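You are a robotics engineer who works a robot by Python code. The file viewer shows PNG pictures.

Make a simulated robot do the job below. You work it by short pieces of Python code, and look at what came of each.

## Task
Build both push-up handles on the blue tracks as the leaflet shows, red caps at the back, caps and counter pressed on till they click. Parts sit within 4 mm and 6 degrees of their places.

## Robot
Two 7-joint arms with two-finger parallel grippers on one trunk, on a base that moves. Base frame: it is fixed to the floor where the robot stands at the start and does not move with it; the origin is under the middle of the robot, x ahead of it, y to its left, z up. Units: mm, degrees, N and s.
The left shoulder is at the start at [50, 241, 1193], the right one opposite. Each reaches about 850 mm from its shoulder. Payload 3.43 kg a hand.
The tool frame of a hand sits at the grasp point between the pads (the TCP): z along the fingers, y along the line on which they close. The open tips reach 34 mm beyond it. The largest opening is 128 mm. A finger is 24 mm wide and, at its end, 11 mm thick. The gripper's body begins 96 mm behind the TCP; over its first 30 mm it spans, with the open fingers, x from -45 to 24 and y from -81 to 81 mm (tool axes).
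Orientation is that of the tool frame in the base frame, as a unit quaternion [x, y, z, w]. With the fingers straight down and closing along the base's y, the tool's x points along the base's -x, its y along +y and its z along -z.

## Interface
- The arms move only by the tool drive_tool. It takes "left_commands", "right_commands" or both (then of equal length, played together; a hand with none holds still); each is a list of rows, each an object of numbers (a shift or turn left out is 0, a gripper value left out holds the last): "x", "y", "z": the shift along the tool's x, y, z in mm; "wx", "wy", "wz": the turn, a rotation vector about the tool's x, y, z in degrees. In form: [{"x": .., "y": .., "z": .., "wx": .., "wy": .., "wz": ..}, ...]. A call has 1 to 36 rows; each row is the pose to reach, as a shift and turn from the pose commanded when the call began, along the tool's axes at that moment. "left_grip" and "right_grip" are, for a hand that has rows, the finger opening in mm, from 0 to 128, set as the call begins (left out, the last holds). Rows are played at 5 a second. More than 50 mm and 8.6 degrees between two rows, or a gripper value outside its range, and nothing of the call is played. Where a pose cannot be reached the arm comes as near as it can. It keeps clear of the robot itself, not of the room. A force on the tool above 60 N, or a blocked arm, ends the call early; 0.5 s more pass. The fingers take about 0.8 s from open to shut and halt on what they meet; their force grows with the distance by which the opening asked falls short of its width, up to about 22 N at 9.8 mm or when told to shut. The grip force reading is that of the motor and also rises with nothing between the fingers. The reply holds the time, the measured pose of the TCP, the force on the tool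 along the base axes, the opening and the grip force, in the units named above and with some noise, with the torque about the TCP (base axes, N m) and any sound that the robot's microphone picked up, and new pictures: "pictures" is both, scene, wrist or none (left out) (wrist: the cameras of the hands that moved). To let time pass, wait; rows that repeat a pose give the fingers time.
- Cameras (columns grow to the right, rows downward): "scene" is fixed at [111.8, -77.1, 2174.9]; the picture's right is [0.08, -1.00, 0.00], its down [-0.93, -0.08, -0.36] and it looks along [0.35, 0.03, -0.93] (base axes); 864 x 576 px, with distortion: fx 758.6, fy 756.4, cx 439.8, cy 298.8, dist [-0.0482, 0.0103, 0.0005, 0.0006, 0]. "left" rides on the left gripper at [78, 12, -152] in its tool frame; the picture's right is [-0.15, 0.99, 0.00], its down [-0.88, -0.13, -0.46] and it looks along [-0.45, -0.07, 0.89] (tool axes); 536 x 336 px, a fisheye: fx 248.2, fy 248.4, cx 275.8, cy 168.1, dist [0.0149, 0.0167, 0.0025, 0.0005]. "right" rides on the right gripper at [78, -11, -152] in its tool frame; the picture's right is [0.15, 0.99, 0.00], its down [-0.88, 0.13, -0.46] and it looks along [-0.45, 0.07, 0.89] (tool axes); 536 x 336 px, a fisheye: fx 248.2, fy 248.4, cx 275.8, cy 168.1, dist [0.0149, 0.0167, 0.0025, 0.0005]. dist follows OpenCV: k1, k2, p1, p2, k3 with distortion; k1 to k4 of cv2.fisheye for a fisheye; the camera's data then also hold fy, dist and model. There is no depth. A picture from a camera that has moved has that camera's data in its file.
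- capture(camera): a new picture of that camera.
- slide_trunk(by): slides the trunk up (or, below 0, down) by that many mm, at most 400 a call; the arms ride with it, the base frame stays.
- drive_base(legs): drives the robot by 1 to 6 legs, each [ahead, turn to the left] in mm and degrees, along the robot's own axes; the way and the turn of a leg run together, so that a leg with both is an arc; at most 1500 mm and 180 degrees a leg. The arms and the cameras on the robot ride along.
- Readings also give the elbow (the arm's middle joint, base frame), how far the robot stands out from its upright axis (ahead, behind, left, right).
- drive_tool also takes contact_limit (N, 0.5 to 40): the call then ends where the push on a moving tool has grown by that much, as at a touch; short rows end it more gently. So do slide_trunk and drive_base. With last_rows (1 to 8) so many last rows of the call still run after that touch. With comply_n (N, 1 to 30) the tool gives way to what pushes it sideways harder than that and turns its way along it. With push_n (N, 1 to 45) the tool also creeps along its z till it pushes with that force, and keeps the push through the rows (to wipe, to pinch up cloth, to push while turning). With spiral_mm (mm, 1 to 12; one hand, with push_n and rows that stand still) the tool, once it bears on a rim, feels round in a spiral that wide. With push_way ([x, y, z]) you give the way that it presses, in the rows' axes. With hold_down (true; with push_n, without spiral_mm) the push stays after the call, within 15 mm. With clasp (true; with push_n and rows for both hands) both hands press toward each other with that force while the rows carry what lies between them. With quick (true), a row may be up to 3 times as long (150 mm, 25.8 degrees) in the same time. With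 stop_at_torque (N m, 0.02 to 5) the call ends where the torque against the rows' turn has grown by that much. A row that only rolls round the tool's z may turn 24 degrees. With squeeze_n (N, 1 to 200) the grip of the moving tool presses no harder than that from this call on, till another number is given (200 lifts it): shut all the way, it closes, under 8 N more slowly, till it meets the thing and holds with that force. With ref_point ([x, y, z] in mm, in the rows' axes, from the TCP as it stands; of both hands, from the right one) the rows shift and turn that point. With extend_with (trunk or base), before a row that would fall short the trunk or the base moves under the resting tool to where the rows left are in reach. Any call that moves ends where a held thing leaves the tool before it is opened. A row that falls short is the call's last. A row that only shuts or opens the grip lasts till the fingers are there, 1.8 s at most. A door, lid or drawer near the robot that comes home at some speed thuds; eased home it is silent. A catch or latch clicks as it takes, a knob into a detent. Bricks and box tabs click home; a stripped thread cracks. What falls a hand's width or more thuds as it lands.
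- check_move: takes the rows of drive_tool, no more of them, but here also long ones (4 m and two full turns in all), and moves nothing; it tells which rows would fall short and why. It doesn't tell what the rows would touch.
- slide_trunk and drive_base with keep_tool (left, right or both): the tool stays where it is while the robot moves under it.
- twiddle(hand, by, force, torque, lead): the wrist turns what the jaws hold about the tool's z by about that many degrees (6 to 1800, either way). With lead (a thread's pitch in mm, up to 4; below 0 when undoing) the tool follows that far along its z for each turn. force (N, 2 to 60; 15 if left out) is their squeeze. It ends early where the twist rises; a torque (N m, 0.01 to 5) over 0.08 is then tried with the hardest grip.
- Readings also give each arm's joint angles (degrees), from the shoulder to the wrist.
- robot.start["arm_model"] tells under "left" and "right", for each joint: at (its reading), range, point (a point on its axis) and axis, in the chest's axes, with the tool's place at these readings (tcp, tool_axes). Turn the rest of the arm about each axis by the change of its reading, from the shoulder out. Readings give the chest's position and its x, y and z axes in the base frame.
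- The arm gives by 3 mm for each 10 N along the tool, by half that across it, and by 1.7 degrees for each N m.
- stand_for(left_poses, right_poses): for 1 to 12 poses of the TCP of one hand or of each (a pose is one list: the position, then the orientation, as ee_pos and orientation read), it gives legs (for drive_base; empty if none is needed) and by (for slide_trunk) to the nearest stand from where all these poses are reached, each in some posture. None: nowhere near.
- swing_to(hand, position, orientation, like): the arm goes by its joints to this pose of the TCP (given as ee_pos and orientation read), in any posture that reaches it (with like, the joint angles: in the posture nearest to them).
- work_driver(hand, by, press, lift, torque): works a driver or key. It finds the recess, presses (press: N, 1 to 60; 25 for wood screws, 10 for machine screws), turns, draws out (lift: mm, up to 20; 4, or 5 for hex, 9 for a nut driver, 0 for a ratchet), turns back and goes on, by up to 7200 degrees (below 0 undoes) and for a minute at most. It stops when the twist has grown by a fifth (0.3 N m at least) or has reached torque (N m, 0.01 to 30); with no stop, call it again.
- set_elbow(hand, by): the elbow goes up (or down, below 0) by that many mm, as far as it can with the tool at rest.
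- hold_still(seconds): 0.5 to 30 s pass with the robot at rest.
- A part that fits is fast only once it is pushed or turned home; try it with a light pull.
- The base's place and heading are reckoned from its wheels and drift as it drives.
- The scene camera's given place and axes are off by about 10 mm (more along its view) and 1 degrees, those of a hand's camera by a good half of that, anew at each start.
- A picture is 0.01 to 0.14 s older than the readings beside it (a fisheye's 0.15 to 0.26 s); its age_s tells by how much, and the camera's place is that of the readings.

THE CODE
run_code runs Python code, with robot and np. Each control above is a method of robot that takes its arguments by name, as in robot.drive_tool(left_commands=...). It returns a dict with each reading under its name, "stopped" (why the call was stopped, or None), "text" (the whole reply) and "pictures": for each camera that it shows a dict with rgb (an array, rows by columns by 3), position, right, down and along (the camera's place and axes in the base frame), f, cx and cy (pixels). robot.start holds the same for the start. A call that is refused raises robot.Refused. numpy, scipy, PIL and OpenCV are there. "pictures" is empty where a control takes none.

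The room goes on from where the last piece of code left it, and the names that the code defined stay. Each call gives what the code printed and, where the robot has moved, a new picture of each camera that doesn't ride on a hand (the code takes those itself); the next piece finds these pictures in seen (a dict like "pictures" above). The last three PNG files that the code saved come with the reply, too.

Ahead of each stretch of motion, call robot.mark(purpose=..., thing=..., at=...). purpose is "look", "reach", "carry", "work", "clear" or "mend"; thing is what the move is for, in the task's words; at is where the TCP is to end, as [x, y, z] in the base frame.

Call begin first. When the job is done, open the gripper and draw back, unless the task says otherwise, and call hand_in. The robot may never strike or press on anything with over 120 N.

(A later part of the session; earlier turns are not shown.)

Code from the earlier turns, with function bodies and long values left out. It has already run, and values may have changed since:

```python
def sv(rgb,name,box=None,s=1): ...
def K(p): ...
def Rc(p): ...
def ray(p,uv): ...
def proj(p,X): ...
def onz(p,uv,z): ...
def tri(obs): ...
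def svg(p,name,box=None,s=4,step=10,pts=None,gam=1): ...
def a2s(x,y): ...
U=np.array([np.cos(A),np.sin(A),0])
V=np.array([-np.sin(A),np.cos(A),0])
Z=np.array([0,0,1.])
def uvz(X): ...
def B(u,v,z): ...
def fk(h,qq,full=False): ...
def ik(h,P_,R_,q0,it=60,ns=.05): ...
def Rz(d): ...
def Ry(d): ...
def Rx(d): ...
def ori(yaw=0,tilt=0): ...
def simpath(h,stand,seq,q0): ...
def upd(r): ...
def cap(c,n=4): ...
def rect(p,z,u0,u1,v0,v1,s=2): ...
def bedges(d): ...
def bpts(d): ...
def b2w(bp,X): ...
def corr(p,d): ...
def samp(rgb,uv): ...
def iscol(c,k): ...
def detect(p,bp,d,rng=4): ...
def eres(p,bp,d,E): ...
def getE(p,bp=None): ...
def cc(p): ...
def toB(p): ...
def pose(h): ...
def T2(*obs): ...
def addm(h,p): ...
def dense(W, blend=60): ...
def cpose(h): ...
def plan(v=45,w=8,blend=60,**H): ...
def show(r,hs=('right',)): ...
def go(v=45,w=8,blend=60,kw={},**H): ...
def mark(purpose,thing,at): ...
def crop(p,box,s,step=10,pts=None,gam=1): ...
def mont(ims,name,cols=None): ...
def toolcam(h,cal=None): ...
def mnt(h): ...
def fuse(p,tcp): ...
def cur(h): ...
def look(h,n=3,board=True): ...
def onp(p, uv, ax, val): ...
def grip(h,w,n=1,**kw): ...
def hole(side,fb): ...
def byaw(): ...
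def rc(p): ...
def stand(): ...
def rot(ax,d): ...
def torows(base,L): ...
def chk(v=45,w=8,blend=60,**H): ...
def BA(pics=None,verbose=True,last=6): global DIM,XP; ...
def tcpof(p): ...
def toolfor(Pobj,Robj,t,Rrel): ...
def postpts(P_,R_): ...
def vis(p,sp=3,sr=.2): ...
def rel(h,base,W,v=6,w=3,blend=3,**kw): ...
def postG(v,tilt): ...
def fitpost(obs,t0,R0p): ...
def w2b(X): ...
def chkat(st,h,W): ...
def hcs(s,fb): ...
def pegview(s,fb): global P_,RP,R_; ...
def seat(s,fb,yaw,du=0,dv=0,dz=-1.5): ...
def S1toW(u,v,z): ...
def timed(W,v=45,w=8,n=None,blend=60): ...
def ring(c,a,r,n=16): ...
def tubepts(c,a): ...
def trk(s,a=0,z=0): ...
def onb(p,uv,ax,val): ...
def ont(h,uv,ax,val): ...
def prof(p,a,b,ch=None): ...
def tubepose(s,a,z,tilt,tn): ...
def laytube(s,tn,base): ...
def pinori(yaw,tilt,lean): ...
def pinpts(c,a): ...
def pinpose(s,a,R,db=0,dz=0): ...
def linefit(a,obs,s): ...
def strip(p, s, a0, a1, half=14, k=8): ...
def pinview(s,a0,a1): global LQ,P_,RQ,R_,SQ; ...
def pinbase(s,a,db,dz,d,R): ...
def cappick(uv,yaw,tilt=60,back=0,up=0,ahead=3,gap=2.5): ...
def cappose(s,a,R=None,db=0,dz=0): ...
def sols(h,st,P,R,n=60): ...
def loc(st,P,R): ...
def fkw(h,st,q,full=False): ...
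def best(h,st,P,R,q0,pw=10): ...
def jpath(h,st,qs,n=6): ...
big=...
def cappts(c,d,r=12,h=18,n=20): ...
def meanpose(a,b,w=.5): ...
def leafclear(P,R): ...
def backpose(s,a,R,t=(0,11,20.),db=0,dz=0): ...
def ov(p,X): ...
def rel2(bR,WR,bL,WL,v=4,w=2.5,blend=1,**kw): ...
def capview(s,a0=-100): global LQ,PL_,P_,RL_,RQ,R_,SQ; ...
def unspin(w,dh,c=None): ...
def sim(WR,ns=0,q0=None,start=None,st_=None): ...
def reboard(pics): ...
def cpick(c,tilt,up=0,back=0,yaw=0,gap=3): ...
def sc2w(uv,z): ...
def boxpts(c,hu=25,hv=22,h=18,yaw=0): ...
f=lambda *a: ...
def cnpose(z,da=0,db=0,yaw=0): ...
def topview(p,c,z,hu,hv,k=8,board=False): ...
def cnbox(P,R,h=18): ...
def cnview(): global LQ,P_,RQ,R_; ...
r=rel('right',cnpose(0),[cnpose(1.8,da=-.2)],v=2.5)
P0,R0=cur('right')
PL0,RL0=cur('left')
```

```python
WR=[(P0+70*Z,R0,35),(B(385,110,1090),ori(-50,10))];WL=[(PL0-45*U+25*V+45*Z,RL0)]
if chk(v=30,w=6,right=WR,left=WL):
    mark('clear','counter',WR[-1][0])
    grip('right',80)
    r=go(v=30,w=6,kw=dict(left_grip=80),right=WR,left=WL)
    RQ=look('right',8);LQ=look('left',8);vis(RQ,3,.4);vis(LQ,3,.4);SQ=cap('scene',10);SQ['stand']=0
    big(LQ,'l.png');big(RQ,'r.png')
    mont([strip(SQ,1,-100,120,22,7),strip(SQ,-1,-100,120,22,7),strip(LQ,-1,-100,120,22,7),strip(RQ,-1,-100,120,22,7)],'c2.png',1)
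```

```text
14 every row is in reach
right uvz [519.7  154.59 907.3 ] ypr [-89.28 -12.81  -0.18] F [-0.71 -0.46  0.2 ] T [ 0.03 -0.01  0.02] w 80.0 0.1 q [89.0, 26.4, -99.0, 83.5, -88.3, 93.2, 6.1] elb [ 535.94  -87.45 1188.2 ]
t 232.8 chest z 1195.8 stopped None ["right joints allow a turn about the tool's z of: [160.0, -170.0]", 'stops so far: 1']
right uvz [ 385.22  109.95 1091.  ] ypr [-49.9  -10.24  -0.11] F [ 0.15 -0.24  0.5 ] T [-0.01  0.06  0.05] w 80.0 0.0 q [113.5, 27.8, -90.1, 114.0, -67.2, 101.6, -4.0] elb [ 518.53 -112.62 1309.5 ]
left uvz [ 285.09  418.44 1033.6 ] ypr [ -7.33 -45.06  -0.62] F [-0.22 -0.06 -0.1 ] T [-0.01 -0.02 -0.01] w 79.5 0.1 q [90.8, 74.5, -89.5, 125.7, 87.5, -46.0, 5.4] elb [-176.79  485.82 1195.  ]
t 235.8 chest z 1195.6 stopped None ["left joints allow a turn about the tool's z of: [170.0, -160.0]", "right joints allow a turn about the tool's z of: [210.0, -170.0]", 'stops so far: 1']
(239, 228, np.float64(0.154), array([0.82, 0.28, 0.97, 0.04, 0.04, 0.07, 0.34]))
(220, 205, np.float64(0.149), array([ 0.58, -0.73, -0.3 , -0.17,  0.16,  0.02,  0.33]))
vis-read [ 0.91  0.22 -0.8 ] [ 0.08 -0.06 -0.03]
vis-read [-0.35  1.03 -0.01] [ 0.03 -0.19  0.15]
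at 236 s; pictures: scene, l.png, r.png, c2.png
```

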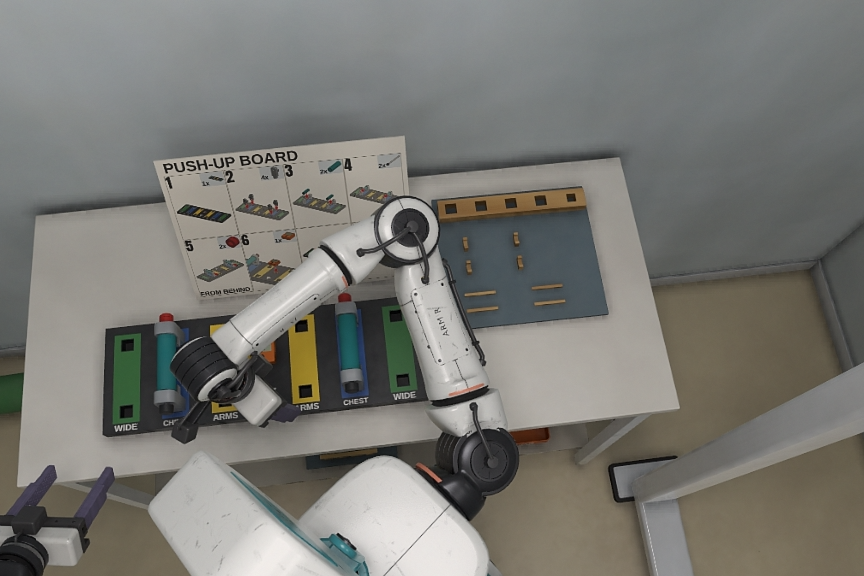

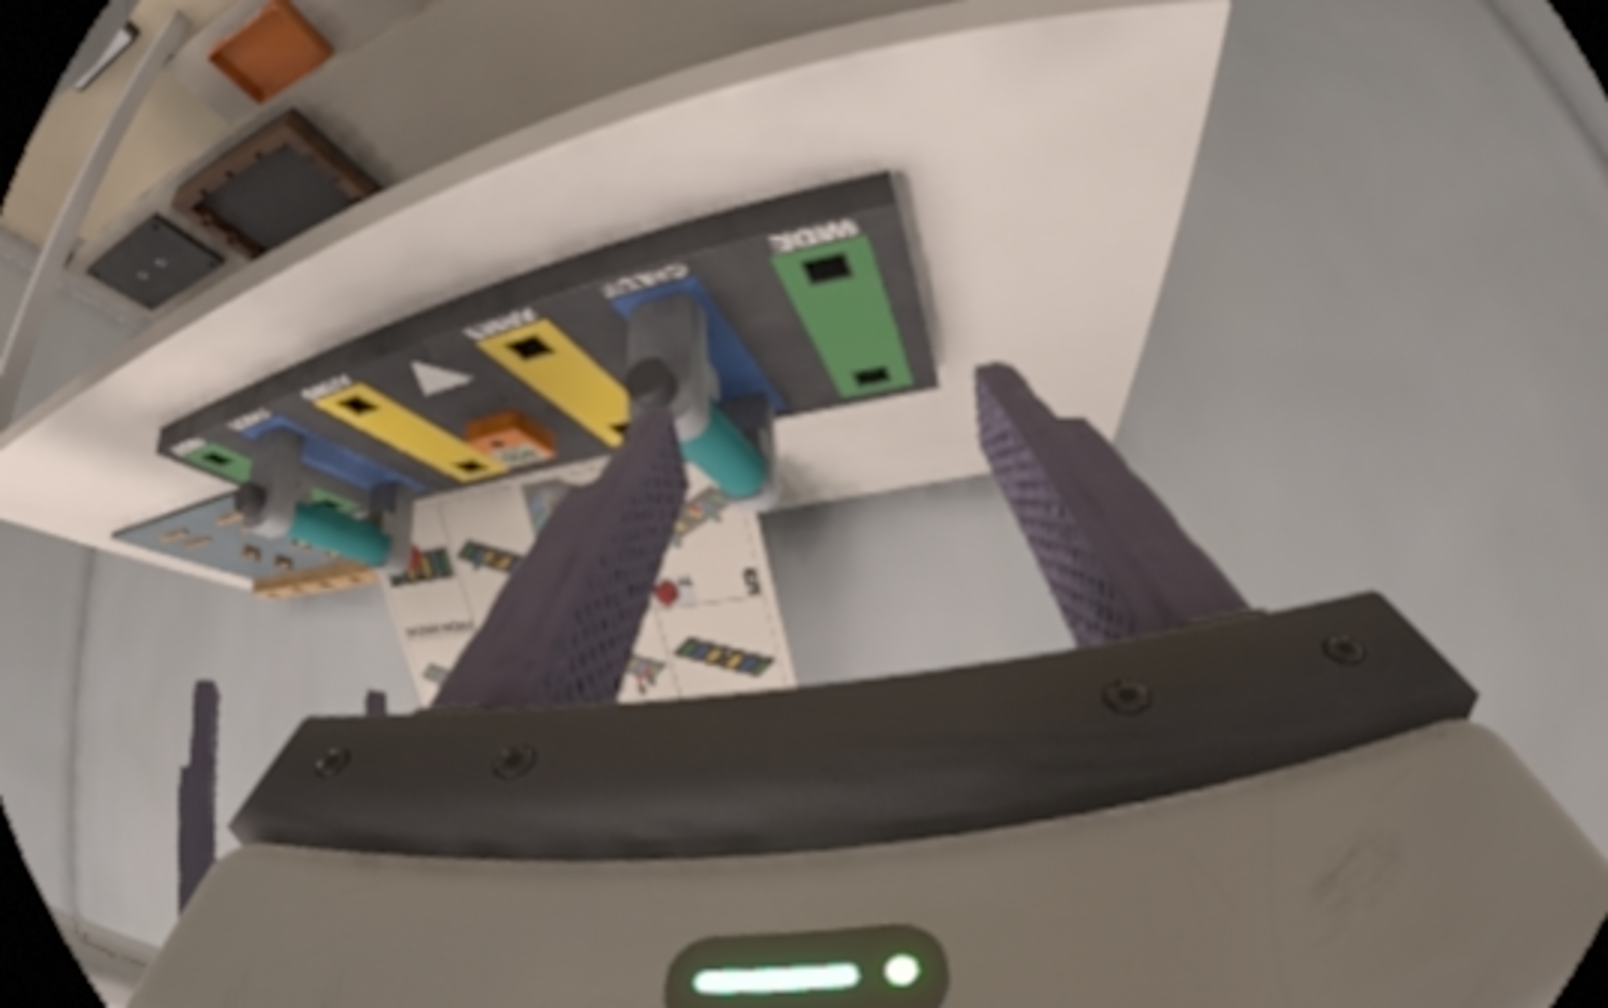

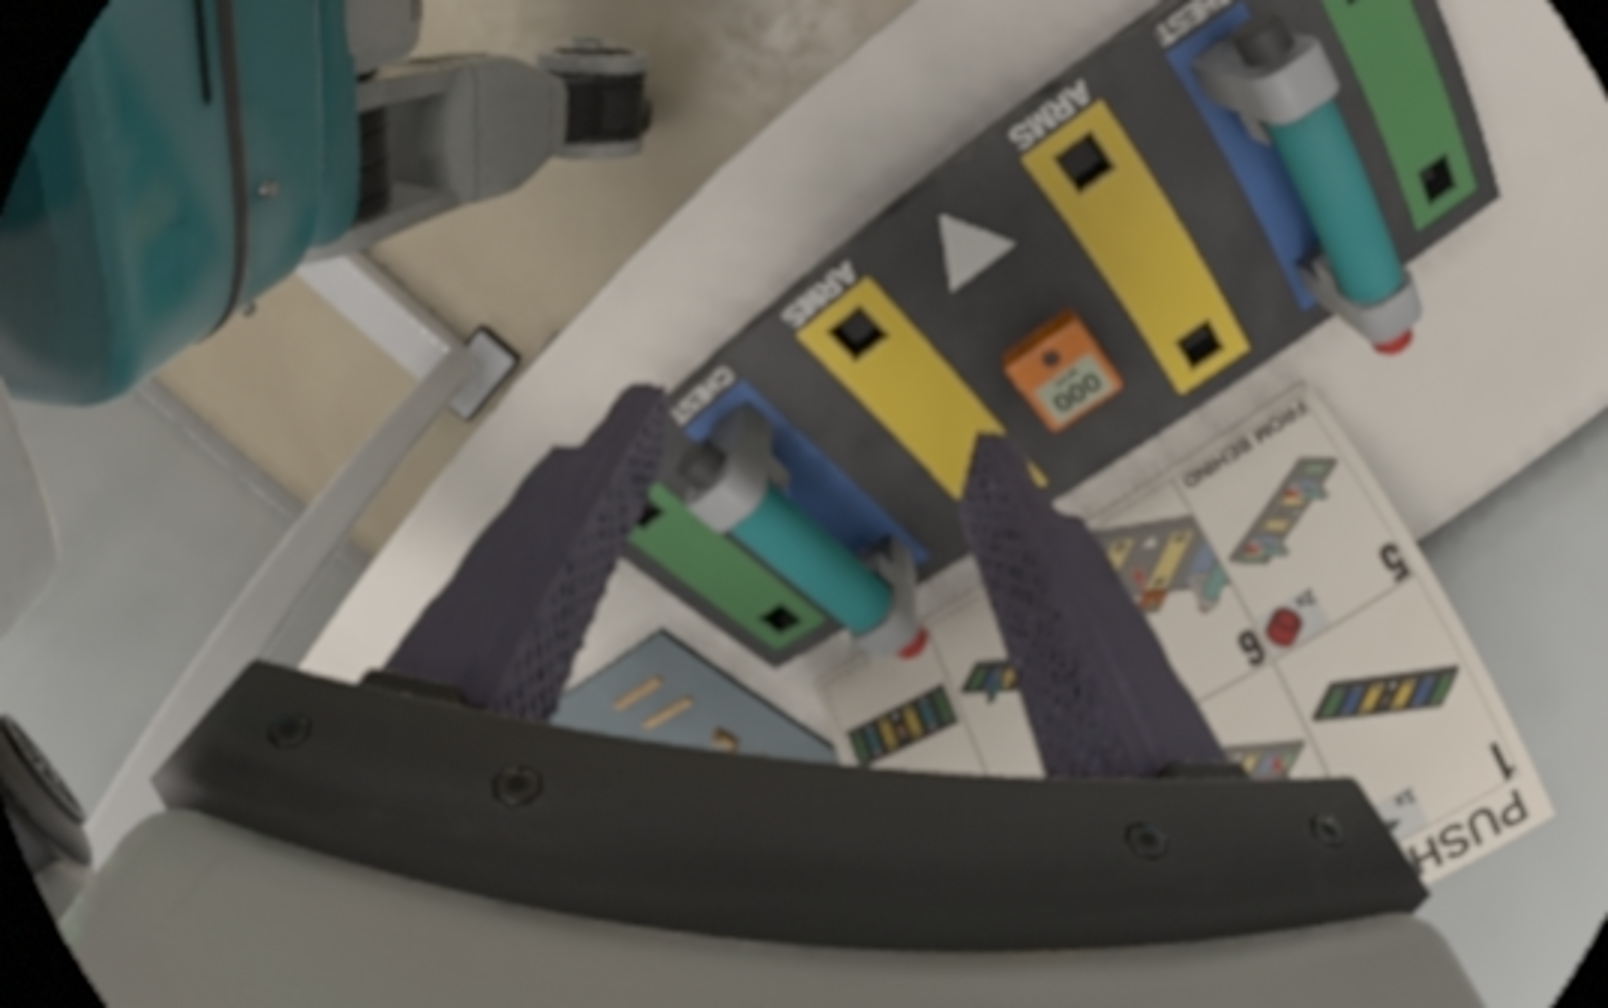

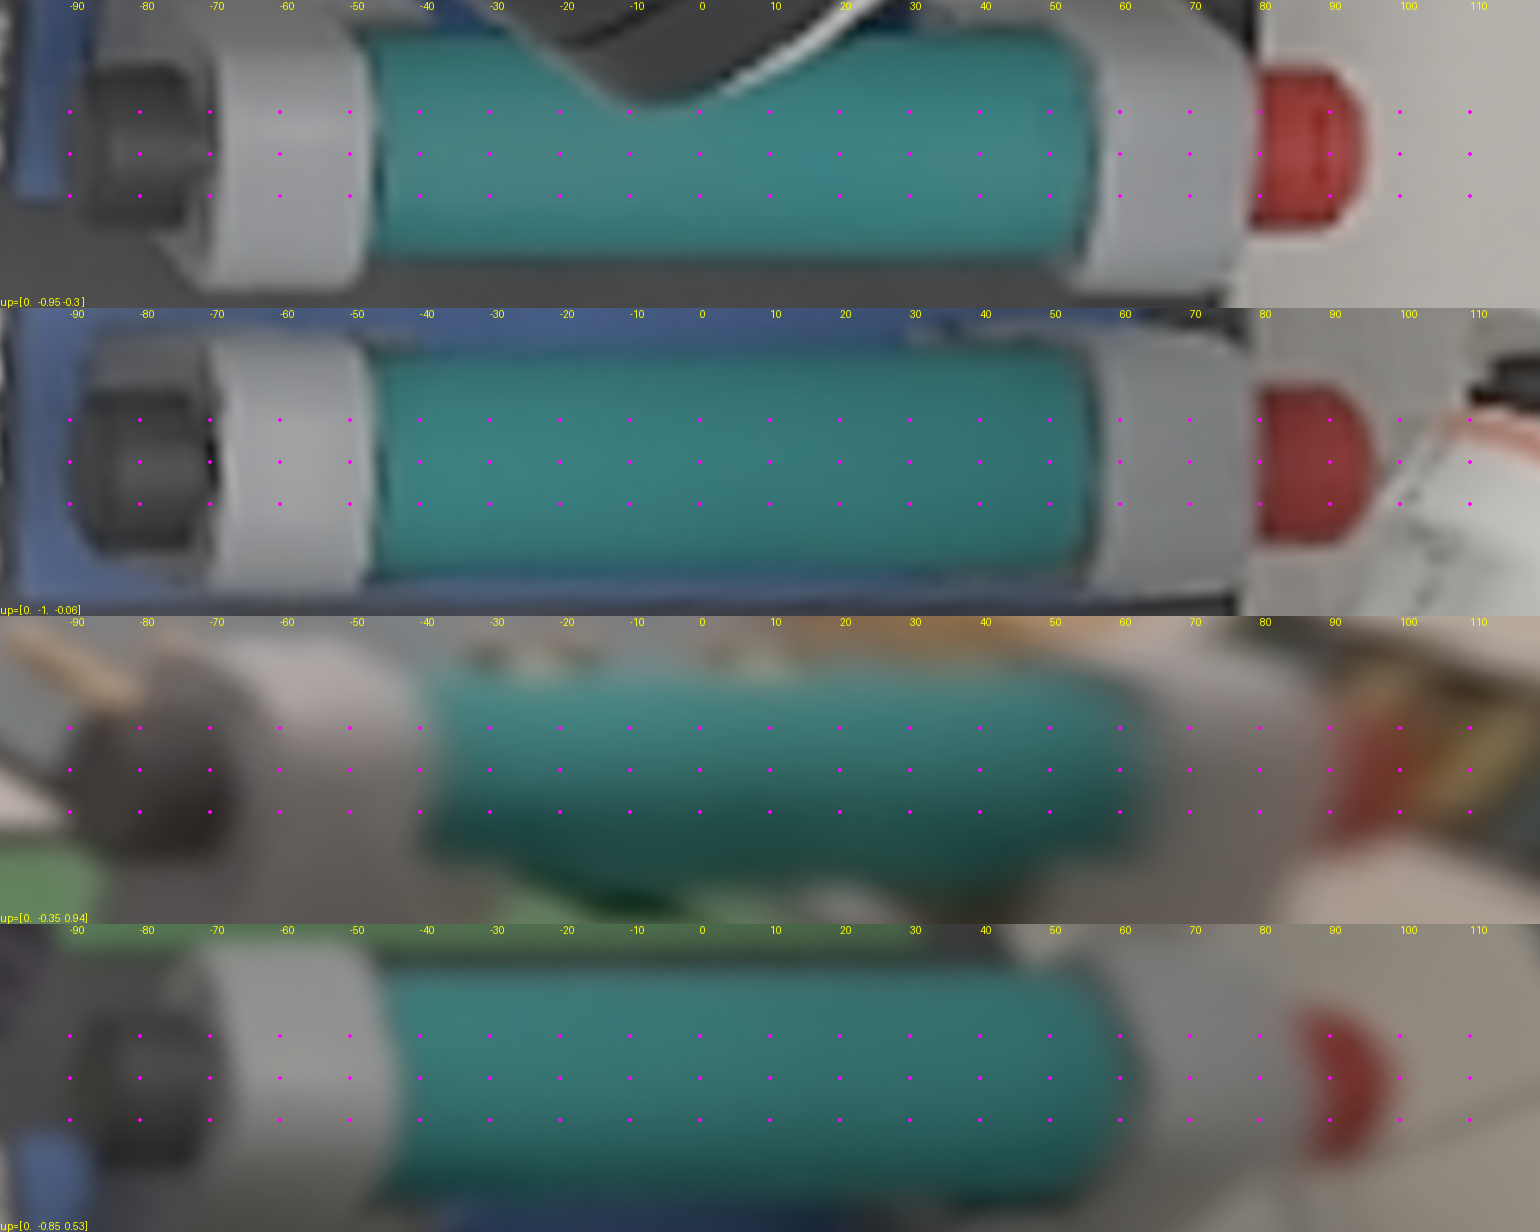

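Request:
hand_in()

```text
Handed in.
```

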